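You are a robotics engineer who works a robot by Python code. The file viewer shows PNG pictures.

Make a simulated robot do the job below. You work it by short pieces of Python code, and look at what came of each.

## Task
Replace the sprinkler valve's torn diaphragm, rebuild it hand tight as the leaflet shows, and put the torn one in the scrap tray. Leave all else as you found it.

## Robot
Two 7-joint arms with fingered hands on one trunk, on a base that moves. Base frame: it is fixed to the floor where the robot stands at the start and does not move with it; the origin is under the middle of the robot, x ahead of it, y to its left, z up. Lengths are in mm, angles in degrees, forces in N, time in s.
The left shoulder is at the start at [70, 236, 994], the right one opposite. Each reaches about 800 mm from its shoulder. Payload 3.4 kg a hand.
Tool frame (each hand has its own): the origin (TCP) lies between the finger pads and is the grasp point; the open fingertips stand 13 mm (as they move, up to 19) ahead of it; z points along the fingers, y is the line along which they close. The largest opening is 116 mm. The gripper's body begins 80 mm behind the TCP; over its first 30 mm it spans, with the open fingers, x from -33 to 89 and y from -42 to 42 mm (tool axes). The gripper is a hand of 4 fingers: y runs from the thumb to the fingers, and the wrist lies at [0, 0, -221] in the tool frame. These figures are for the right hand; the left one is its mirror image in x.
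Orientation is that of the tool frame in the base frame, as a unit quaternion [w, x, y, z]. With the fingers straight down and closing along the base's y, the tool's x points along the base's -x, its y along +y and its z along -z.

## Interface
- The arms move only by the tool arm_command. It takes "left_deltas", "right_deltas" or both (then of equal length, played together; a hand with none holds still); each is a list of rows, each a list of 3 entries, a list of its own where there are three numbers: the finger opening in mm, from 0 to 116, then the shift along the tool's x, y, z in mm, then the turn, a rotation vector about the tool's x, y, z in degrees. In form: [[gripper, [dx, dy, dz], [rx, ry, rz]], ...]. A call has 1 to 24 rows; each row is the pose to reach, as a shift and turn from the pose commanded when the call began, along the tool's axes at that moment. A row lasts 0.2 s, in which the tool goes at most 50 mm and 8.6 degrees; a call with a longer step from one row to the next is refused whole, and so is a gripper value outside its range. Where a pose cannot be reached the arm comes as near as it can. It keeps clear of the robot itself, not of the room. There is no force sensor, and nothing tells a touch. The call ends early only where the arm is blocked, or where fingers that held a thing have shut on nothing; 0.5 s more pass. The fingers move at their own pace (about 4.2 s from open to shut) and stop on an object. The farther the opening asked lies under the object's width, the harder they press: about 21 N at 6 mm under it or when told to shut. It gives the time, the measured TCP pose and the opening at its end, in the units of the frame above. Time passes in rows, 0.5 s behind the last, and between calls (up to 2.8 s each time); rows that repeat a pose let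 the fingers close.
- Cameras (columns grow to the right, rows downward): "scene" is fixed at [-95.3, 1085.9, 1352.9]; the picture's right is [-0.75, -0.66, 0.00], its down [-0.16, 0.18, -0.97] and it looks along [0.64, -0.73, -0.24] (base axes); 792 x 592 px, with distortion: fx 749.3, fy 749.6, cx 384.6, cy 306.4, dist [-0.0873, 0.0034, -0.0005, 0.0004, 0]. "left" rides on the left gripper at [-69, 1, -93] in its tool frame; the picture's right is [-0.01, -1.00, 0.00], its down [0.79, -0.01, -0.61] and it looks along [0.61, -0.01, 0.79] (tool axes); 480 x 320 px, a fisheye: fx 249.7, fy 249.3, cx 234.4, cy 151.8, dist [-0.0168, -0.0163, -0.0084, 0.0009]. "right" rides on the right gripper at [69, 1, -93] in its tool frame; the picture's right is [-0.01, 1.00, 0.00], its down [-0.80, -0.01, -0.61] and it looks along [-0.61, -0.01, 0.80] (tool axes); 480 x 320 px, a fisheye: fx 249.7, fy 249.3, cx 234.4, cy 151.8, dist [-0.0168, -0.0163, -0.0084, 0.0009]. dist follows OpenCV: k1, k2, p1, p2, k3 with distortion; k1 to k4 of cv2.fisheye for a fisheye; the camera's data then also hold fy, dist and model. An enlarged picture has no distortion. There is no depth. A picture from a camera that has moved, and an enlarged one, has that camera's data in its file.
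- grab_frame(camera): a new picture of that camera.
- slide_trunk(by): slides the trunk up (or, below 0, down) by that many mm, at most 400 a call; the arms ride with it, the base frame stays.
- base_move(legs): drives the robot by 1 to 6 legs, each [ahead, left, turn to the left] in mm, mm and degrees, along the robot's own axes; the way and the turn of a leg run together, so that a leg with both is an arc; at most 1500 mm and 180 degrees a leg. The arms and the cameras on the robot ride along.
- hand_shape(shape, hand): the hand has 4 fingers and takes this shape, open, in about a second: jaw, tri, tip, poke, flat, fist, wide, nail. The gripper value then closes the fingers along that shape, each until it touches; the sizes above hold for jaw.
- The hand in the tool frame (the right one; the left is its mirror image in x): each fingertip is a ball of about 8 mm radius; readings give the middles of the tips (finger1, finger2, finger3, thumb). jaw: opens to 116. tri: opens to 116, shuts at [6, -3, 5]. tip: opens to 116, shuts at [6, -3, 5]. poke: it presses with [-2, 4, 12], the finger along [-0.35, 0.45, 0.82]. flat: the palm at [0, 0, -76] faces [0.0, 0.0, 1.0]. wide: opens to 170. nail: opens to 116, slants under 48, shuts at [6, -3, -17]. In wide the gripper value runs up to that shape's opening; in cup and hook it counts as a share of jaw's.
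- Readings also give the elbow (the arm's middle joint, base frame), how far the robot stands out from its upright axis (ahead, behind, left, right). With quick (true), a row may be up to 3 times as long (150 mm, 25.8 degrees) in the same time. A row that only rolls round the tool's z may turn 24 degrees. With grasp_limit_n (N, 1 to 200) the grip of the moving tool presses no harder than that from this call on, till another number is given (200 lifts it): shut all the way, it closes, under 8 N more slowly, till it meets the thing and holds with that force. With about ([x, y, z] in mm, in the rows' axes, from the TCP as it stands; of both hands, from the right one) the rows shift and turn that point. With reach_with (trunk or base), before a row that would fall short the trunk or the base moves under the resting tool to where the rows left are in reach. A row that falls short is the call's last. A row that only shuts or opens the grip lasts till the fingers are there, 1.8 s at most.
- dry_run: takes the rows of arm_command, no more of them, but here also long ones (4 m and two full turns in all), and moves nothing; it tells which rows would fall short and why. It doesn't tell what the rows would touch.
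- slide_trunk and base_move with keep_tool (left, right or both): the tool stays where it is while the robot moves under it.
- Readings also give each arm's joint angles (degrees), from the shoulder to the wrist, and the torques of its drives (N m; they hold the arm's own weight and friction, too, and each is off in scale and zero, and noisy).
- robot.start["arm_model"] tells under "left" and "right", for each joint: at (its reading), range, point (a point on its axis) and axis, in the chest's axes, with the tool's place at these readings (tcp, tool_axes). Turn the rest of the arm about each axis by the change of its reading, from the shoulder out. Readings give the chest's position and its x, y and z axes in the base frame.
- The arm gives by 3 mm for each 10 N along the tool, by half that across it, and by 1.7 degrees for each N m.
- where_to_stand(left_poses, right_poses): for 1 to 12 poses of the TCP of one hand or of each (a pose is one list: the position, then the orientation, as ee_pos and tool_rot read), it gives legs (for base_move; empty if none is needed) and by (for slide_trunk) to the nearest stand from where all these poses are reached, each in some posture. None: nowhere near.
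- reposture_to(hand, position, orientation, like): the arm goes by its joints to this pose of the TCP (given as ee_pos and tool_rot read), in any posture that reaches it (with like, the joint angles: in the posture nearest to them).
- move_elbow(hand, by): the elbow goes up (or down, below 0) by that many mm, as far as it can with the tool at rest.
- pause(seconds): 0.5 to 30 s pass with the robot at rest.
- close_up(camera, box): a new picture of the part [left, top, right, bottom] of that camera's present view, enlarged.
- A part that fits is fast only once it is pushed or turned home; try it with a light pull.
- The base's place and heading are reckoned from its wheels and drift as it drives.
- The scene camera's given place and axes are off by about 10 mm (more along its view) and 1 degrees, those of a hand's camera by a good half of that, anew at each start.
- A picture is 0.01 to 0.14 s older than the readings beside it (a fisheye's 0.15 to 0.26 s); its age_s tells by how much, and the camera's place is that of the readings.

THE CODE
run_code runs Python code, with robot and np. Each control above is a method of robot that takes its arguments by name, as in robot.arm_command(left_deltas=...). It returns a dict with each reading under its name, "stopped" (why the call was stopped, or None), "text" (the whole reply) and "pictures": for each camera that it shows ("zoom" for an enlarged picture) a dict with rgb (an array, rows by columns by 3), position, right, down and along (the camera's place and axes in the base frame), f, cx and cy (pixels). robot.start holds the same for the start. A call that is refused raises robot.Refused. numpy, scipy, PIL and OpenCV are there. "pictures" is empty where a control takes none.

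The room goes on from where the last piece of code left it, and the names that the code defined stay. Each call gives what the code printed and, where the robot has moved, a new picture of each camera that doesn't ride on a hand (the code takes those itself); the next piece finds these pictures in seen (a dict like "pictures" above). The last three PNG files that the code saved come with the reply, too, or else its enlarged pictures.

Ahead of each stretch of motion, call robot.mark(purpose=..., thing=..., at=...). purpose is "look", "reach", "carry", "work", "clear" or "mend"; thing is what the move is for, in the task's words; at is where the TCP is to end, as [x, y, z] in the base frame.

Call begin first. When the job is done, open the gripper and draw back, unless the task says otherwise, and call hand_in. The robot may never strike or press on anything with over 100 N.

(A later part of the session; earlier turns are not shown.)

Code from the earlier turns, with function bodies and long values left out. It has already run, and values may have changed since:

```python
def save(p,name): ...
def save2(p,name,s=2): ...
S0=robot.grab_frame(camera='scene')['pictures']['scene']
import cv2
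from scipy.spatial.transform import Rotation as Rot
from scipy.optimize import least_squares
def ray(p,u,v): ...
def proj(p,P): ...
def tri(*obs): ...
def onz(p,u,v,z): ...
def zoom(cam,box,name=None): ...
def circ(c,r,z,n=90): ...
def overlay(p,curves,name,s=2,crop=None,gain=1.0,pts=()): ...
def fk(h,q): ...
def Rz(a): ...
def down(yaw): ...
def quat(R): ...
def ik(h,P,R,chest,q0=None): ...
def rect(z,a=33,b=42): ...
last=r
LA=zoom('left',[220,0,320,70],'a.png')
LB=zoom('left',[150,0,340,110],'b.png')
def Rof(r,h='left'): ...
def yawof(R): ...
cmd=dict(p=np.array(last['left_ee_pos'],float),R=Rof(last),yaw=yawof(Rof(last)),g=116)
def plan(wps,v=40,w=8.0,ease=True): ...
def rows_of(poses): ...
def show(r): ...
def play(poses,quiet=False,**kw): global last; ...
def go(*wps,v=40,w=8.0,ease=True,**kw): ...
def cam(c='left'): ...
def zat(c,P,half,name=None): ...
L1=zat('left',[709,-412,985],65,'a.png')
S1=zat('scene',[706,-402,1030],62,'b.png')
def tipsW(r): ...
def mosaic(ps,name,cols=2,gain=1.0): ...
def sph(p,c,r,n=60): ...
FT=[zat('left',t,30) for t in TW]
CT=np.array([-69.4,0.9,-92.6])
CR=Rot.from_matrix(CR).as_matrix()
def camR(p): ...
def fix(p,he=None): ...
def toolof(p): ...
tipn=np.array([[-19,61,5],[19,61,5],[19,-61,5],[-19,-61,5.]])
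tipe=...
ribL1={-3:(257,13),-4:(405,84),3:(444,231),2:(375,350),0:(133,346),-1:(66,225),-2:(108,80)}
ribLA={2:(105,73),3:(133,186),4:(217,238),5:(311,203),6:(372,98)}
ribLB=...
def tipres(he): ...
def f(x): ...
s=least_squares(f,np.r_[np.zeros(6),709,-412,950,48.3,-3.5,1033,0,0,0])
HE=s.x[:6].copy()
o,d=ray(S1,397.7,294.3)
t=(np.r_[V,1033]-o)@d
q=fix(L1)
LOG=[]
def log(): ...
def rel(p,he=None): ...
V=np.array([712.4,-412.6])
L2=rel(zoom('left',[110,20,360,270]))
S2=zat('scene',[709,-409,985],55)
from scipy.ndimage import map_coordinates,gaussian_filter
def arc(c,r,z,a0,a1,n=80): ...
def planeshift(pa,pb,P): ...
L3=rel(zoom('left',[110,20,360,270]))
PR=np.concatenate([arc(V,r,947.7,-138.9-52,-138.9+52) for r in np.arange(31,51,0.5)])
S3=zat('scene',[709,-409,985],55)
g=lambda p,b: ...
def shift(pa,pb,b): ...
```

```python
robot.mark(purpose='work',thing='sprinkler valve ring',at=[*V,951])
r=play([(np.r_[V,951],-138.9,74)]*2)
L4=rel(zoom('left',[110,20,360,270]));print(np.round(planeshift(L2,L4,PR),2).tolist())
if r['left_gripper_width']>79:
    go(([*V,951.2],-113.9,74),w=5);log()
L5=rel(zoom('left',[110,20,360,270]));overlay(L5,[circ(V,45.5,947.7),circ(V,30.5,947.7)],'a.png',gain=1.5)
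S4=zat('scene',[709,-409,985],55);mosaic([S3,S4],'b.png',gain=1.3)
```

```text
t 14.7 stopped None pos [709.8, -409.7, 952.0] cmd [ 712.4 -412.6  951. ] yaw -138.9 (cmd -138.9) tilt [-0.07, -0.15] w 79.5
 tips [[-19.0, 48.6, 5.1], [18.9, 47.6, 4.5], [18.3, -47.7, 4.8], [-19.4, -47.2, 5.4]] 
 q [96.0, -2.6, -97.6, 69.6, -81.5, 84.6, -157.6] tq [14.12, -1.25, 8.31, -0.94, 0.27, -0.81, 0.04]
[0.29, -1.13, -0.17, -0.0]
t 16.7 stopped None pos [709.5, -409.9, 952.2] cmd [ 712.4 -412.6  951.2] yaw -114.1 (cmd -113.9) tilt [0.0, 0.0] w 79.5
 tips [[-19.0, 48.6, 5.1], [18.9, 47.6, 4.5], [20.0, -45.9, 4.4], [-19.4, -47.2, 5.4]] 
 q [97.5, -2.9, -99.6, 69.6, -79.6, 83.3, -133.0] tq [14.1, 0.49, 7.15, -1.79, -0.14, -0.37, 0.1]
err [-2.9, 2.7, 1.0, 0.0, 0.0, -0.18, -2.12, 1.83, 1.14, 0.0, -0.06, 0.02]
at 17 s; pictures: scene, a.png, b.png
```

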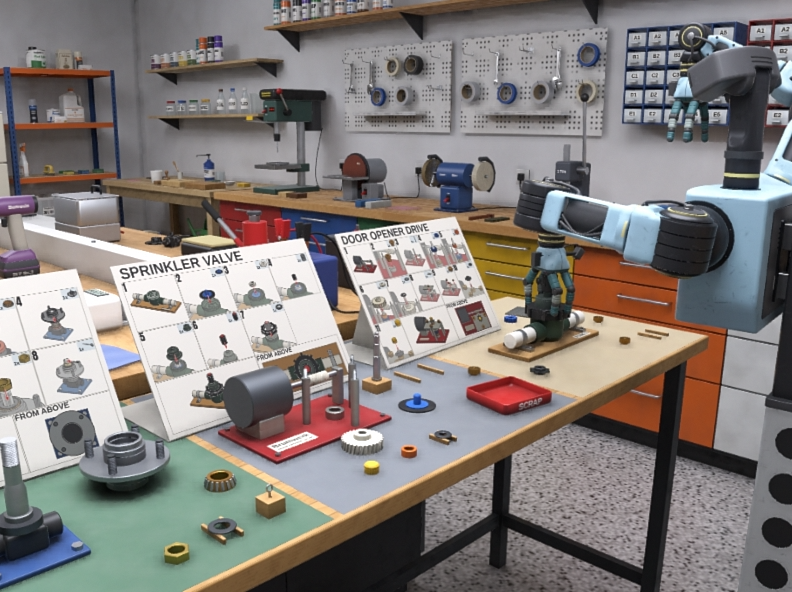

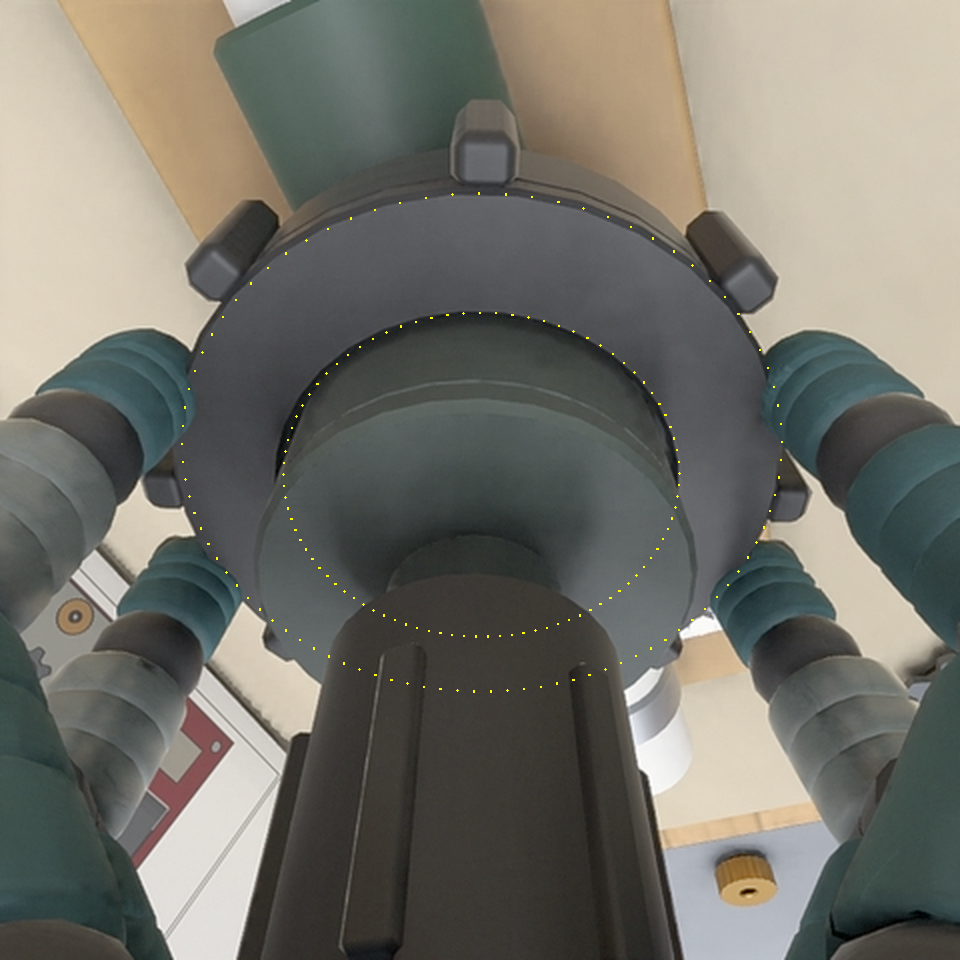

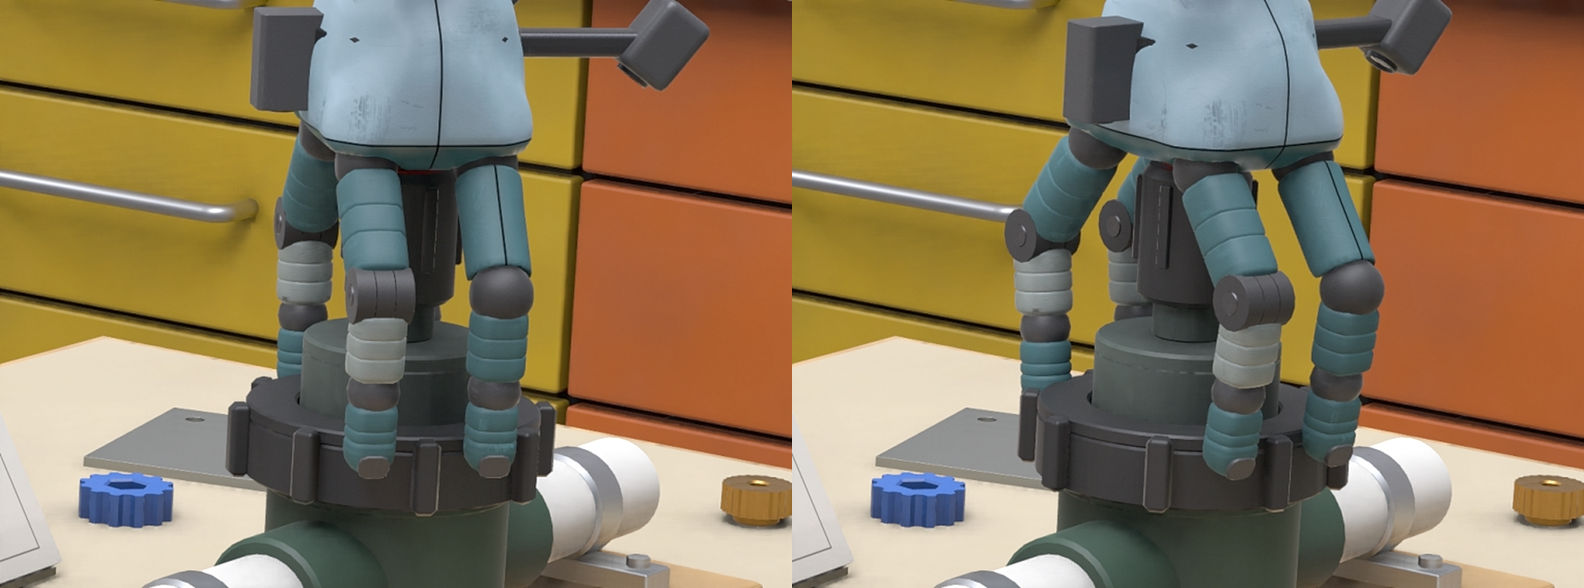

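```python
V0=V.copy();V=np.array([712.9,-413.5])
go(([*V,952.3],41.1,74),w=8.3);log()
def ringfit(p,z0,yaw,c=None,show=None):
    """fit the ring's top (outer edge r45.9, hole r30.8) by comparing with L2 turned to this yaw"""
    c=V if c is None else c
    x=np.zeros(4)
    for sg in(5,2.5,1.2):
        def E(p):
            a=gaussian_filter(np.log(np.asarray(p['rgb']).astype(float).mean(2)+15),1);return gaussian_filter(np.minimum(np.hypot(*np.gradient(a)),0.06),sg)
        A=E(L2);B=E(p)
        a=map_coordinates(A,proj(L2,PR).T[::-1],order=1);a=(a-a.mean())/a.std()
        def f(x):
            b=map_coordinates(B,proj(p,(PR-[*V0,947.7])@Rz(yaw+138.9+x[3]).T+[*c,z0]+x[:3]).T[::-1],order=1);return (b-b.mean())/b.std()-a
        x=least_squares(lambda y:f(y-10),x+10,diff_step=3e-3,loss='soft_l1',f_scale=.5).x-10
    return np.round(np.r_[c,z0,yaw]+x,2).tolist()
PR=np.concatenate([arc(V0,r,947.7,-138.9-55,-138.9+55,160) for r in np.arange(30,53,0.4)])
L6=rel(zoom('left',[110,20,360,270]));overlay(L6,[circ(V,45.5,949),circ(V,30.5,949)],'a.png',gain=1.5)
print(ringfit(L4,947.7,-138.9),ringfit(L5,947.7,-113.9),ringfit(L6,949,41.1))
SB=[ -55+proj(S0,[709,-409,985])[0][0],-55*.74+proj(S0,[709,-409,985])[0][1],55+proj(S0,[709,-409,985])[0][0],55*.74+proj(S0,[709,-409,985])[0][1]]
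S5=zoom('scene',SB);mosaic([S3,S5],'b.png',gain=1.3);print(shift(S3,S5,[400,470,450,520]),shift(S3,S5,[222,410,262,480]))
```

```text
t 21.5 stopped None pos [711.5, -411.3, 953.2] cmd [ 712.9 -413.5  952.3] yaw 41.1 (cmd 41.1) tilt [0.15, -0.07] w 79.5
 tips [[-19.0, 48.6, 5.1], [18.9, 47.6, 4.5], [20.0, -45.9, 4.4], [-19.4, -47.2, 5.4]] 
 q [103.1, -4.1, -106.7, 69.7, -71.5, 78.3, 20.9] tq [12.94, 1.35, 6.0, -1.59, 0.24, 0.69, 0.04]
err [-1.4, 2.2, 0.9, -0.07, -0.15, 0.01, -0.77, 1.33, 1.8, 0.02, -0.09, 0.11]
[712.7, -413.71, 947.43, -138.91] [713.26, -413.28, 947.76, -114.86] [712.49, -412.44, 949.1, 40.42]
(-2.25, -4.75, 0.95) (-0.25, -5.0, 0.97)
at 21 s; pictures: scene, a.png, b.png
```

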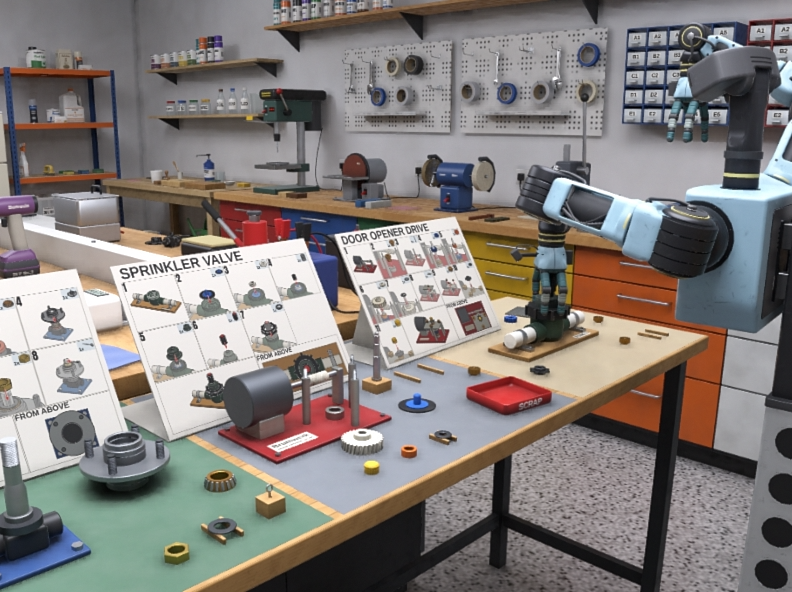

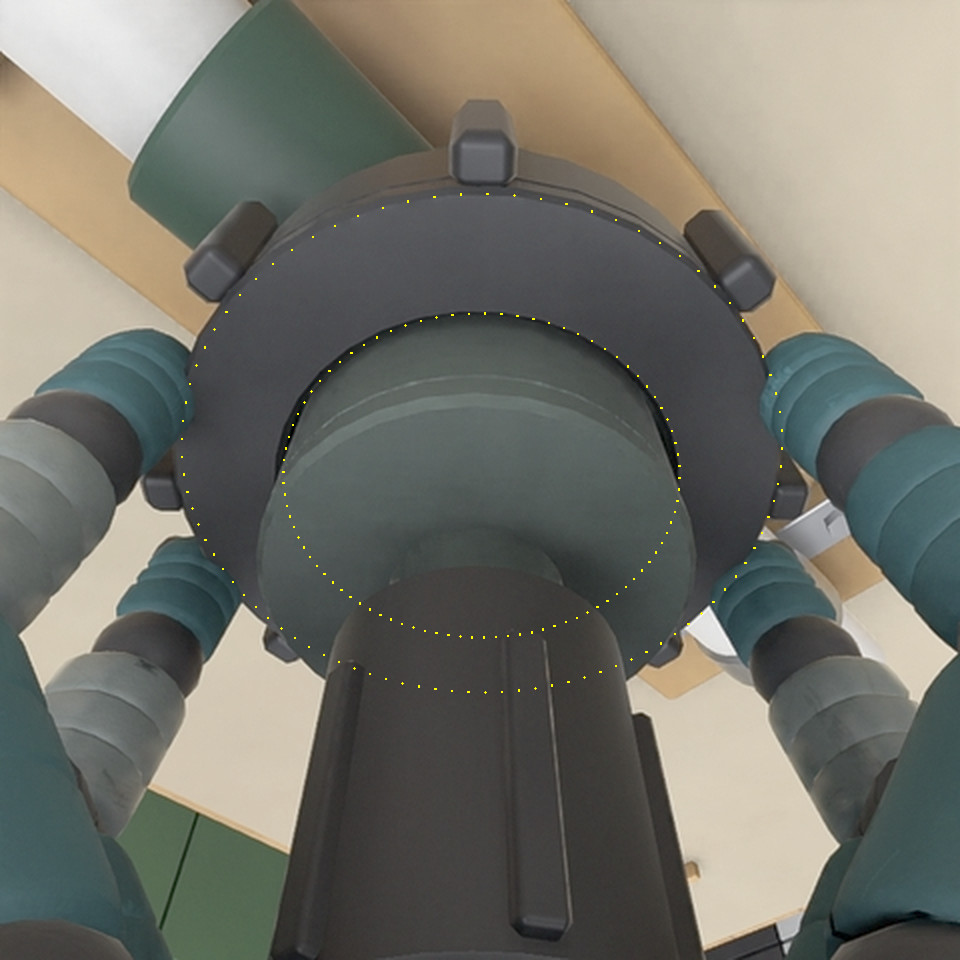

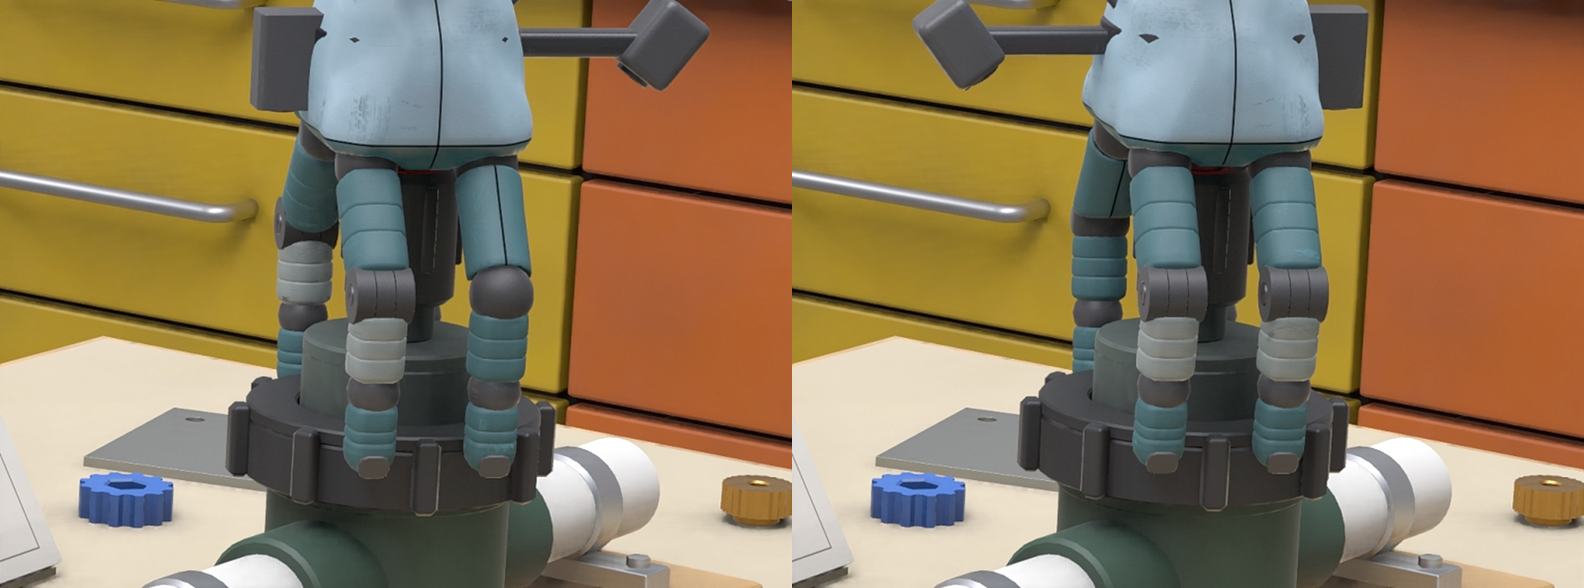

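```python
V=np.array([712.6,-413.1])
go(([*V,953.3],146.1,74),([*V,955.2],176.1,74),w=8.3);log()
def ringlook(z0,yaw):
    global L6,S5
    L6=rel(zoom('left',[110,20,360,270]));print('ring',ringfit(L6,z0,yaw))
    S5=zoom('scene',SB);mosaic([S5,L6],'b.png',gain=1.3)
    for b in ([400,470,450,520],[222,410,262,480]):
        m=cv2.matchTemplate(cv2.resize(g(S5,[b[0]-15,b[1]-60,b[2]+15,b[3]+10]),None,fx=4,fy=4),cv2.resize(g(S3,b),None,fx=4,fy=4),cv2.TM_CCOEFF_NORMED);l=cv2.minMaxLoc(m);print(' scene: dx px',l[3][0]/4-15,'rise mm %.2f'%((60-l[3][1]/4)/3.15),round(l[1],2))
ringlook(950.3,176.1)
```

```text
t 25.8 stopped None pos [711.3, -409.7, 954.3] cmd [ 712.6 -413.1  955.2] yaw 176.2 (cmd 176.1) tilt [0.35, 0.1] w 79.6
 tips [[-19.0, 48.6, 5.1], [18.9, 47.6, 4.5], [20.0, -45.9, 4.4], [-17.9, -47.5, 5.4]] 
 q [112.3, -7.8, -118.7, 70.0, -57.0, 70.4, 152.4] tq [14.21, 1.1, 8.03, -2.41, 0.66, -0.81, 0.07]
err [-1.3, 3.4, -0.9, 0.1, -0.35, 0.12, -0.93, 1.69, 0.24, 0.02, -0.28, 0.24]
ring [712.32, -414.18, 951.82, 175.5]
 scene: dx px -1.5 rise mm 2.62 0.95
 scene: dx px -0.5 rise mm 2.54 0.85
at 26 s; pictures: scene, b.png
```

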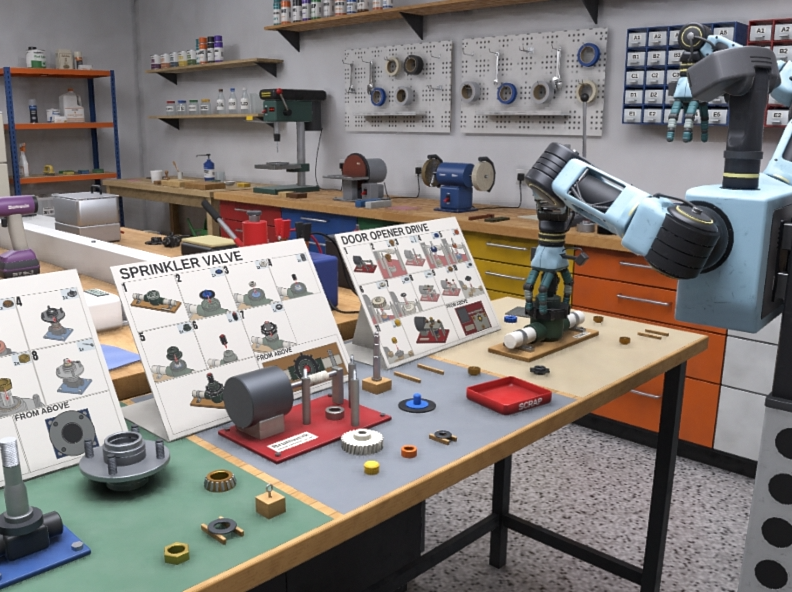

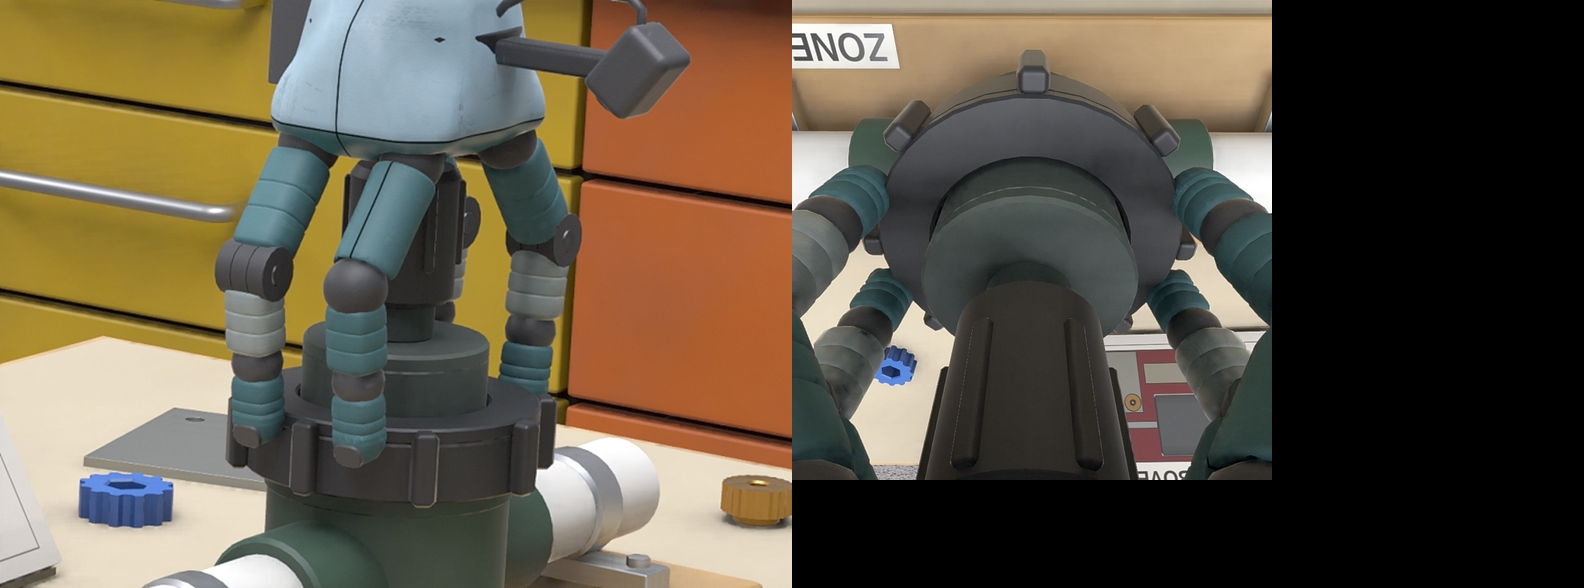

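```python
def regrip(z,yaw,gopen=106,gshut=74):
    p=np.r_[V,z]
    play([(p,cmd['yaw'],gopen)],quiet=True) if False else None
    y0=cmd['yaw'];n=int(np.ceil(abs(yaw-y0)/22.5))+1;wt=np.ones(n);wt[0]=wt[-1]=.5;u=np.cumsum(wt)/wt.sum()
    r=play([(cmd['p'],y0,gopen),(p,y0,gopen)],quiet=True)
    assert r['left_gripper_width']>gopen-3,r['text']
    play([(p,y0+(yaw-y0)*k,gopen) for k in u],quiet=True)
    return play([(p,yaw,gshut)])
robot.mark(purpose='work',thing='sprinkler valve ring',at=[*V,954])
r=regrip(951.5,-139.5)
assert 77<r['left_gripper_width']<83
go(([*V,951.5+1.1+1.4],-4.5,74),w=8.3);log()
ringlook(951.3,-4.5)
```

```text
t 33.5 stopped None pos [711.1, -410.3, 952.2] cmd [ 712.6 -413.1  951.5] yaw -139.5 (cmd -139.5) tilt [0.0, 0.0] w 78.7
 tips [[-20.2, 47.1, 5.1], [18.8, 46.7, 4.9], [19.0, -47.1, 5.1], [-19.0, -47.2, 5.2]] 
 q [95.9, -2.6, -97.5, 69.5, -81.7, 84.6, -158.3] tq [15.5, 0.17, 8.73, -1.72, -0.14, -0.49, 0.01]
t 37.8 stopped None pos [711.6, -411.2, 954.2] cmd [ 712.6 -413.1  954. ] yaw -4.7 (cmd -4.5) tilt [-0.0, -0.11] w 78.6
 tips [[-20.2, 47.1, 5.1], [18.8, 46.7, 4.9], [18.9, -48.4, 5.0], [-18.4, -47.2, 3.7]] 
 q [100.3, -3.3, -103.2, 69.9, -75.5, 80.7, -24.1] tq [16.83, 2.74, 9.02, -1.55, -0.06, 0.14, 0.03]
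err [-1.0, 1.9, 0.2, -0.11, 0.0, -0.2, -0.99, 2.61, -1.34, 0.09, -0.04, -0.09]
ring [712.52, -412.78, 953.74, -4.22]
 scene: dx px -1.25 rise mm 3.73 0.91
 scene: dx px -0.25 rise mm 3.57 0.84
at 38 s; pictures: scene, b.png
```

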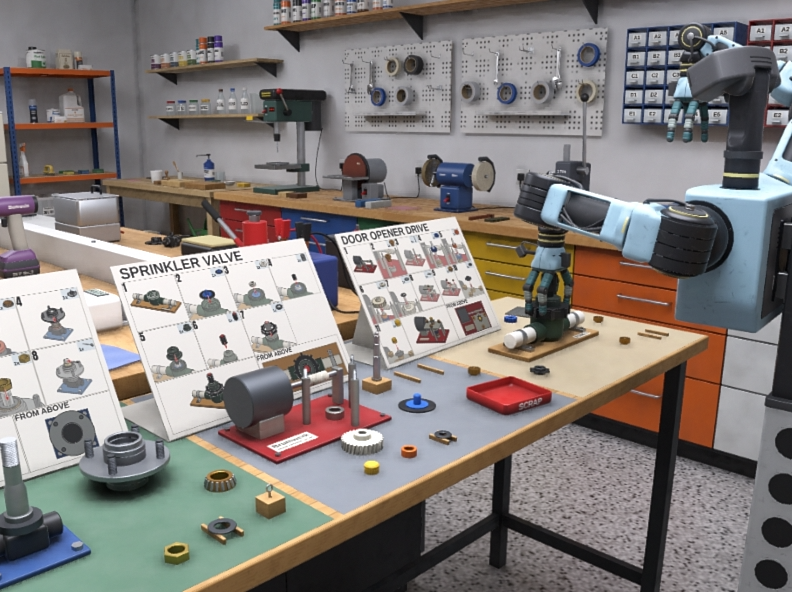

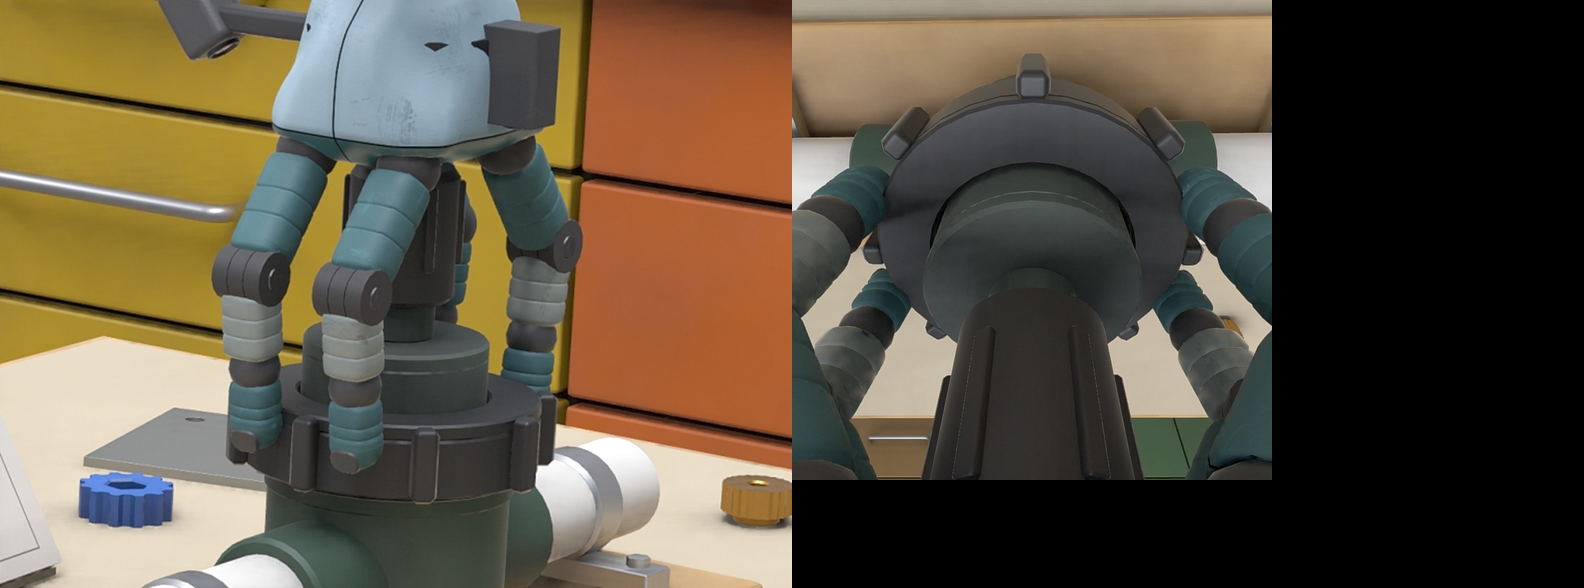

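```python
go(([*V,955.5],175.5,74),w=8.3);log()
ringlook(955,175.5)
```

```text
t 44.0 stopped None pos [711.3, -411.3, 954.8] cmd [ 712.6 -413.1  955.5] yaw 175.5 (cmd 175.5) tilt [0.12, 0.11] w 78.3
 tips [[-20.2, 47.1, 5.1], [18.8, 46.7, 4.9], [18.9, -48.4, 5.0], [-19.0, -47.0, 3.9]] 
 q [112.5, -8.2, -119.2, 69.6, -56.1, 70.3, 151.2] tq [16.85, 3.83, 8.32, -3.61, -0.11, -0.89, 0.05]
err [-1.3, 1.8, -0.7, 0.11, -0.12, 0.03, -0.45, 2.91, -1.19, 0.02, -0.17, 0.19]
ring [712.64, -413.48, 955.07, 175.92]
 scene: dx px 0.0 rise mm 5.32 0.82
 scene: dx px 0.0 rise mm 5.00 0.83
at 44 s; pictures: scene, b.png
```

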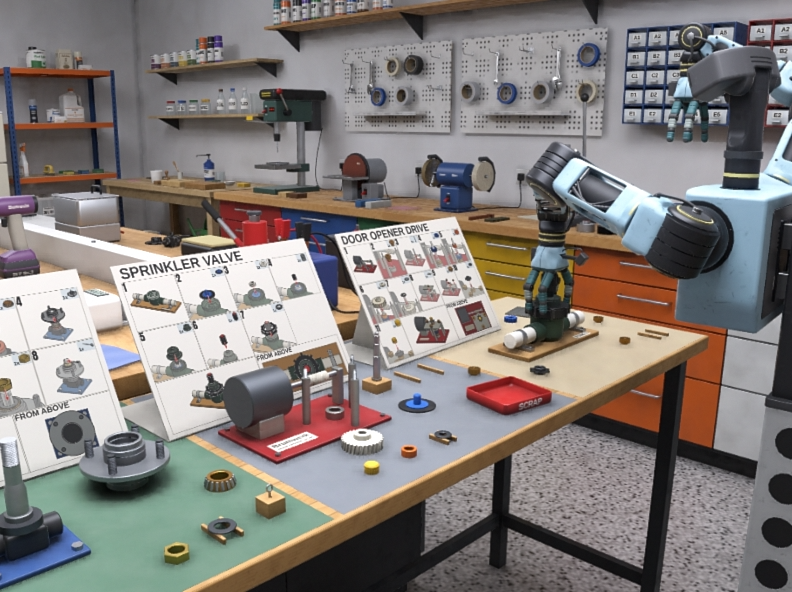

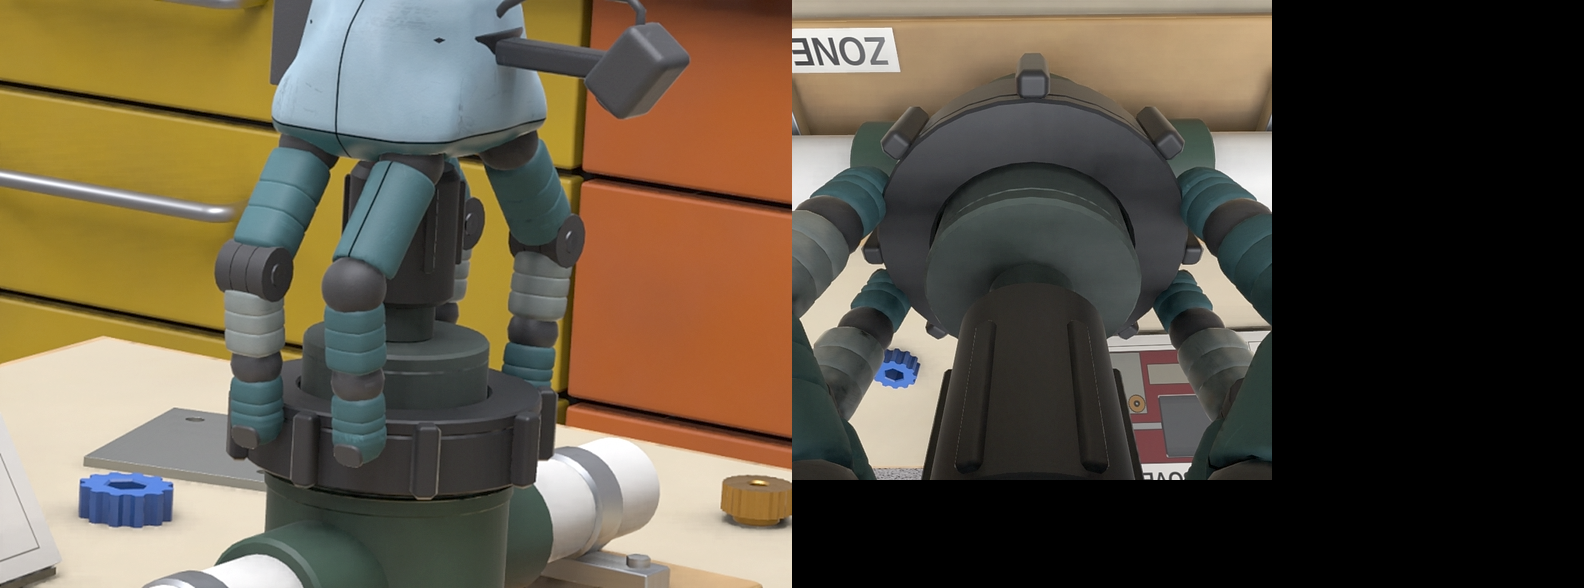

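```python
r=regrip(952,-139.1)
assert 77<r['left_gripper_width']<83
go(([*V,952+1.1+1.5],-4.1,74),w=8.3);log()
ringlook(956,-4.1)
```

```text
t 51.5 stopped None pos [710.4, -412.2, 953.7] cmd [ 712.6 -413.1  952. ] yaw -139.1 (cmd -139.1) tilt [-0.03, -0.25] w 77.9
 tips [[-19.0, 47.3, 5.1], [19.2, 48.5, 5.0], [19.2, -47.1, 5.1], [-19.3, -47.2, 3.8]] 
 q [95.7, -2.5, -97.1, 69.7, -82.1, 84.8, -157.8] tq [15.78, 1.25, 8.62, -1.32, -0.32, -0.65, -0.01]
t 55.6 stopped None pos [711.4, -411.6, 954.2] cmd [ 712.6 -413.1  954.6] yaw -4.2 (cmd -4.1) tilt [0.23, 0.11] w 78.3
 tips [[-19.0, 47.3, 5.1], [19.2, 48.5, 5.0], [19.2, -47.1, 5.1], [-18.3, -46.8, 4.9]] 
 q [101.4, -3.6, -104.3, 69.8, -74.2, 80.1, -23.8] tq [15.45, 1.7, 7.39, -1.68, 0.07, 0.54, 0.08]
err [-1.2, 1.5, -0.4, 0.11, -0.23, -0.14, -1.8, 2.07, -0.5, 0.11, -0.17, -0.11]
ring [712.5, -412.46, 955.39, -4.33]
 scene: dx px -1.0 rise mm 6.35 0.77
 scene: dx px 0.0 rise mm 6.11 0.83
at 56 s; pictures: scene, b.png
```

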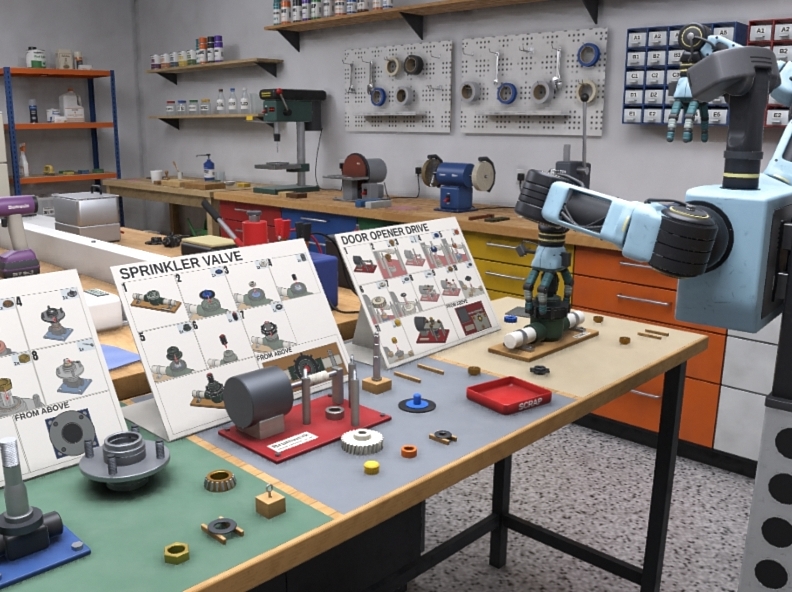

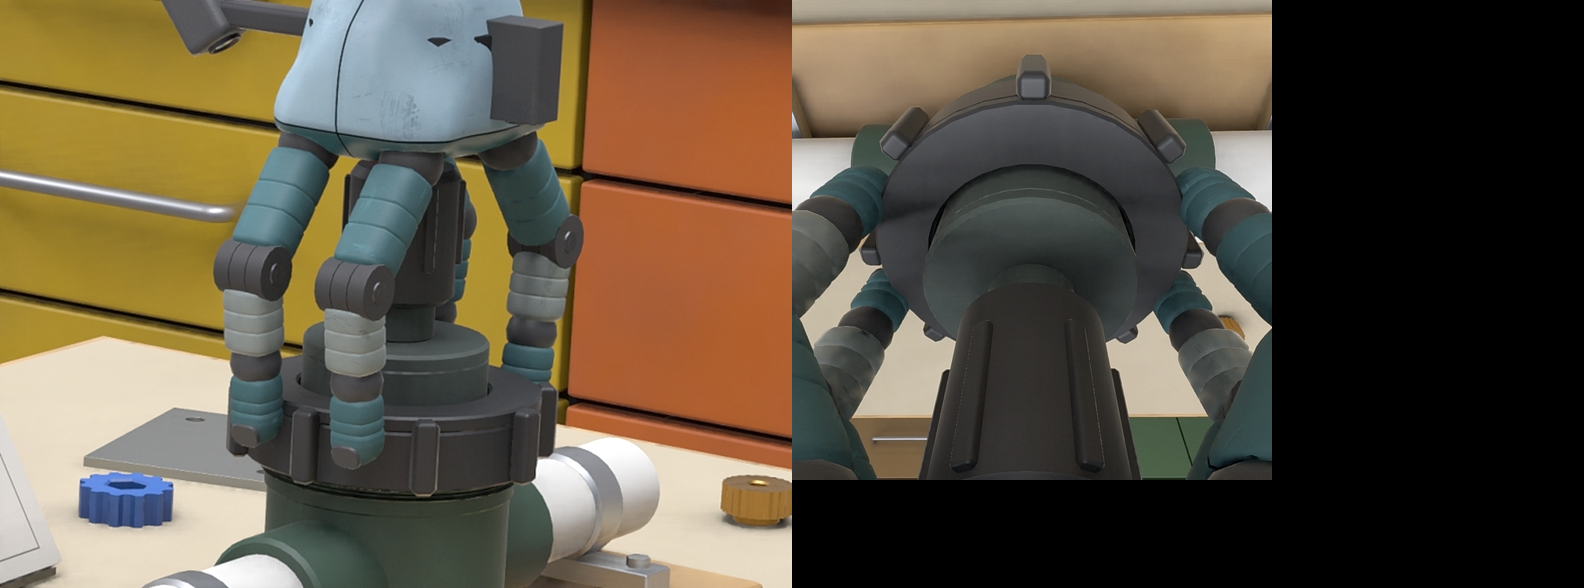

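```python
go(([*V,956.6],85.9,74),w=8.3);log()
ringlook(957,85.9)
```

```text
t 58.7 stopped None pos [712.7, -411.3, 955.8] cmd [ 712.6 -413.1  956.6] yaw 85.8 (cmd 85.9) tilt [-0.08, 0.08] w 78.4
 tips [[-18.6, 47.4, 5.0], [19.2, 48.5, 5.0], [19.2, -47.1, 5.1], [-18.3, -46.8, 4.9]] 
 q [105.4, -4.8, -109.3, 69.7, -68.1, 76.9, 65.0] tq [16.35, 1.36, 9.55, -1.9, 0.62, -0.28, 0.06]
err [0.1, 1.8, -0.8, 0.08, 0.08, -0.11, -0.44, 2.37, -0.81, 0.11, 0.17, 0.17]
ring [711.98, -413.03, 957.53, 85.71]
 scene: dx px -0.5 rise mm 7.14 0.71
 scene: dx px 1.25 rise mm 6.98 0.84
at 59 s; pictures: scene, b.png
```

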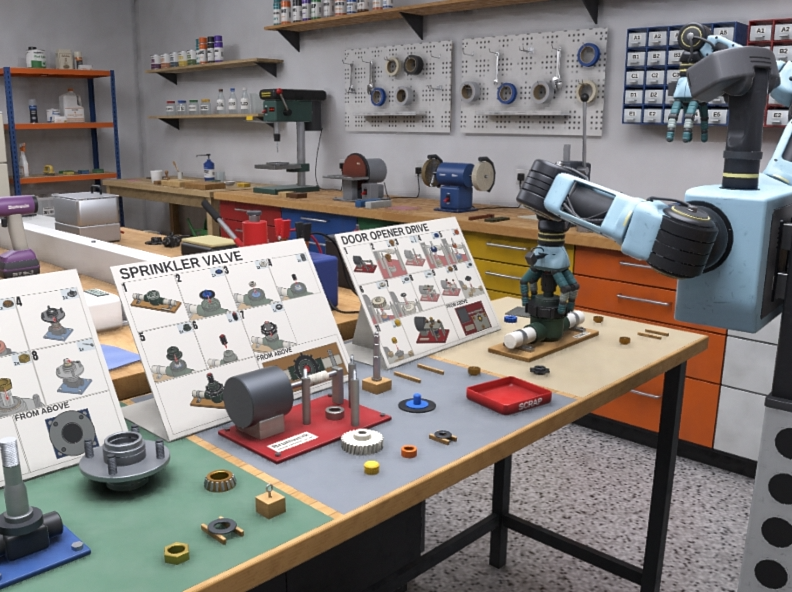

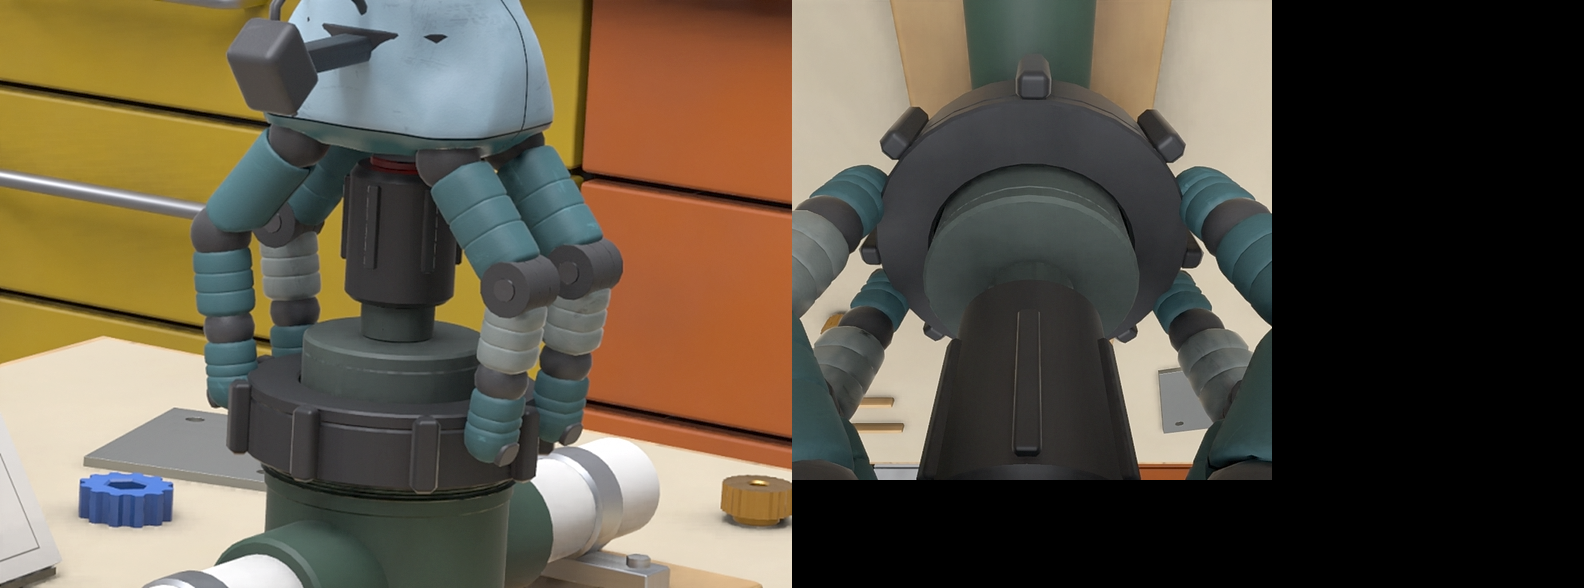

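```python
go(([*V,957.3],175.9,74),w=8.3);log()
ringlook(958,175.9)
```

```text
t 61.9 stopped None pos [711.6, -410.7, 956.3] cmd [ 712.6 -413.1  957.3] yaw 175.9 (cmd 175.9) tilt [-0.11, 0.0] w 78.4
 tips [[-20.0, 46.7, 5.3], [19.2, 48.5, 5.0], [19.2, -47.1, 5.1], [-18.4, -47.6, 3.4]] 
 q [112.0, -7.6, -118.1, 69.6, -57.0, 71.2, 151.8] tq [18.45, 4.07, 8.85, -4.08, -0.19, -0.73, 0.05]
err [-1.0, 2.4, -1.0, 0.0, 0.11, -0.03, -0.27, 2.85, -0.19, -0.06, 0.16, 0.01]
ring [712.73, -413.59, 957.78, 175.62]
 scene: dx px -0.5 rise mm 7.94 0.85
 scene: dx px 0.25 rise mm 7.62 0.83
at 62 s; pictures: scene, b.png
```

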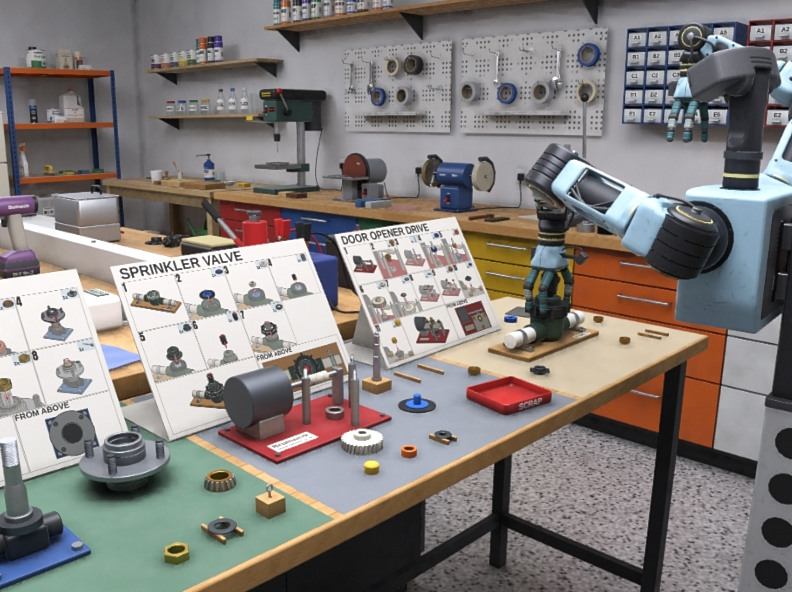

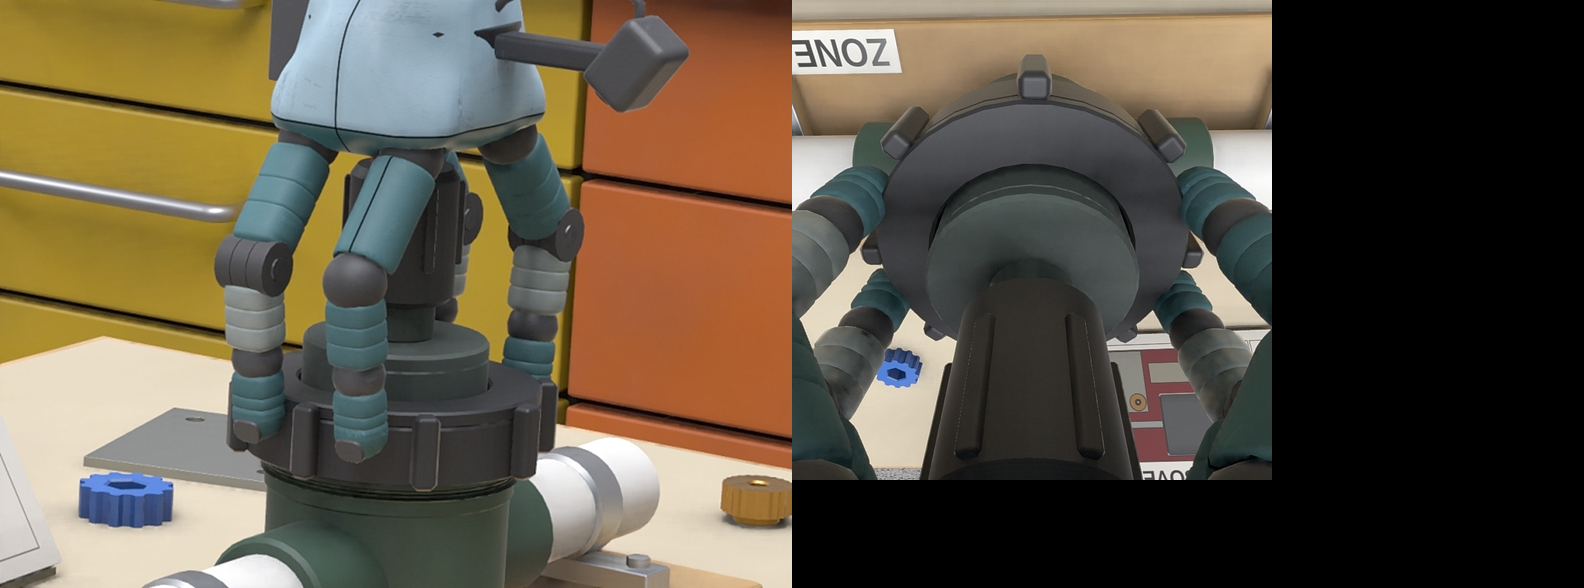

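```python
r=regrip(953,-139.3)
assert 77<r['left_gripper_width']<83
go(([*V,953+1.5+2.0],40.7,74),w=8.3);log()
ringlook(959,40.7)
```

```text
t 70.0 stopped None pos [711.7, -411.0, 952.7] cmd [ 712.6 -413.1  953. ] yaw -139.5 (cmd -139.3) tilt [0.0, 0.0] w 78.6
 tips [[-19.1, 47.3, 4.6], [18.5, 48.3, 4.8], [18.3, -46.7, 4.7], [-19.6, -46.9, 4.5]] 
 q [96.1, -2.6, -97.5, 69.6, -81.6, 84.7, -158.1] tq [15.57, 1.07, 8.69, -1.3, -0.17, -0.44, 0.02]
t 76.0 stopped None pos [712.7, -411.3, 958.4] cmd [ 712.6 -413.1  956.5] yaw 40.6 (cmd 40.7) tilt [0.19, -0.18] w 78.8
 tips [[-19.1, 47.3, 4.6], [18.5, 48.3, 4.8], [18.3, -46.7, 4.7], [-19.6, -46.9, 4.5]] 
 q [103.4, -4.1, -106.4, 69.7, -71.3, 78.6, 20.4] tq [15.33, 1.24, 7.55, -1.9, 0.04, 0.06, 0.01]
err [0.1, 1.8, 1.9, -0.18, -0.19, -0.1, -0.84, 0.64, 0.35, 0.02, -0.15, 0.06]
ring [712.32, -412.43, 960.49, 40.58]
 scene: dx px -0.5 rise mm 11.90 0.87
 scene: dx px 1.0 rise mm 11.90 0.93
at 76 s; pictures: scene, b.png
```

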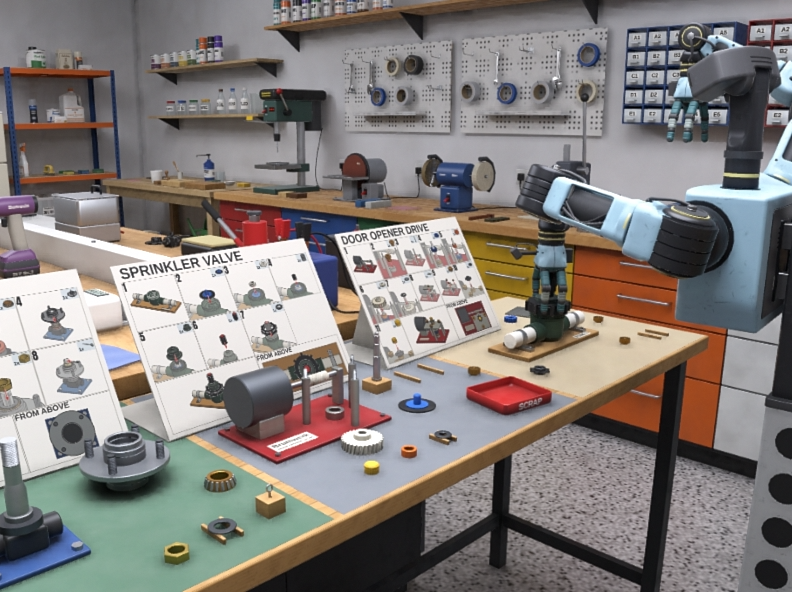

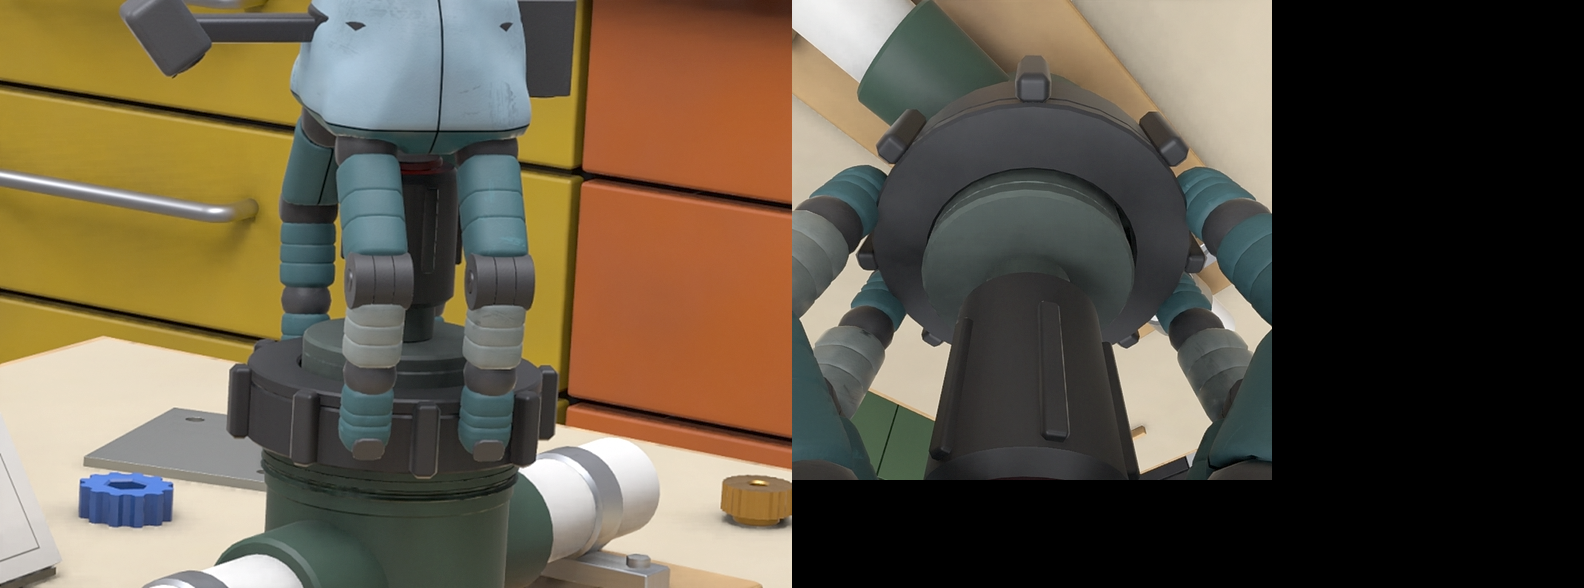

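```python
PRING=np.array([553,-432.])
robot.mark(purpose='carry',thing='sprinkler valve ring',at=[*PRING,880])
def curve(pts,r=25,n=5):
    """round the corners of a polyline of (pos,yaw,g)"""
    K=[(cmd['p'],cmd['yaw'],cmd['g'])]+[(np.array(p,float),y,g_) for p,y,g_ in pts];out=[]
    for i in range(1,len(K)-1):
        a,b,c=[np.r_[k[0],k[1]] for k in K[i-1:i+2]];la=np.linalg.norm((a-b)[:3]);lc=np.linalg.norm((c-b)[:3]);rr=min(r,la*.5,lc*.5)
        A=b+(a-b)*rr/max(la,1e-6);C=b+(c-b)*rr/max(lc,1e-6)
        for t in np.linspace(0,1,n):
            q=(1-t)**2*A+2*t*(1-t)*b+t*t*C;out.append((q[:3],q[3],K[i][2] if t<.6 else K[i+1][2]))
    return out+[K[-1]]
def seq(*parts):
    """parts: (waypoints, v, ease, corner radius) planned one behind the other"""
    keep=dict(cmd);out=[]
    for w,v,e,r_ in parts:
        ps=plan(curve(w,r_) if r_ else w,v,8.3,e);out+=ps;cmd.update(p=ps[-1][0],yaw=ps[-1][1],g=ps[-1][2])
    cmd.update(keep);return out
play(seq(([([*V,1000],40.7,74)],8,True,0)))
S6=zoom('scene',SB,'a.png')
print('bonnet moved px',shift(S3,S6,[300,520,500,560]))
```

```text
t 77.9 stopped None pos [711.6, -410.3, 1000.3] cmd [ 712.6 -413.1 1000. ] yaw 40.7 (cmd 40.7) tilt [0.15, -0.07] w 78.8
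 tips [[-19.1, 47.3, 4.6], [18.5, 48.3, 4.8], [18.3, -46.7, 4.7], [-19.6, -46.9, 4.5]] 
 q [107.1, -3.6, -103.3, 68.8, -69.0, 83.1, 19.7] tq [15.42, 2.96, 7.81, -1.97, -0.03, 0.07, 0.02]
bonnet moved px (4.0, -7.0, 0.88)
at 78 s; pictures: scene, a.png
```

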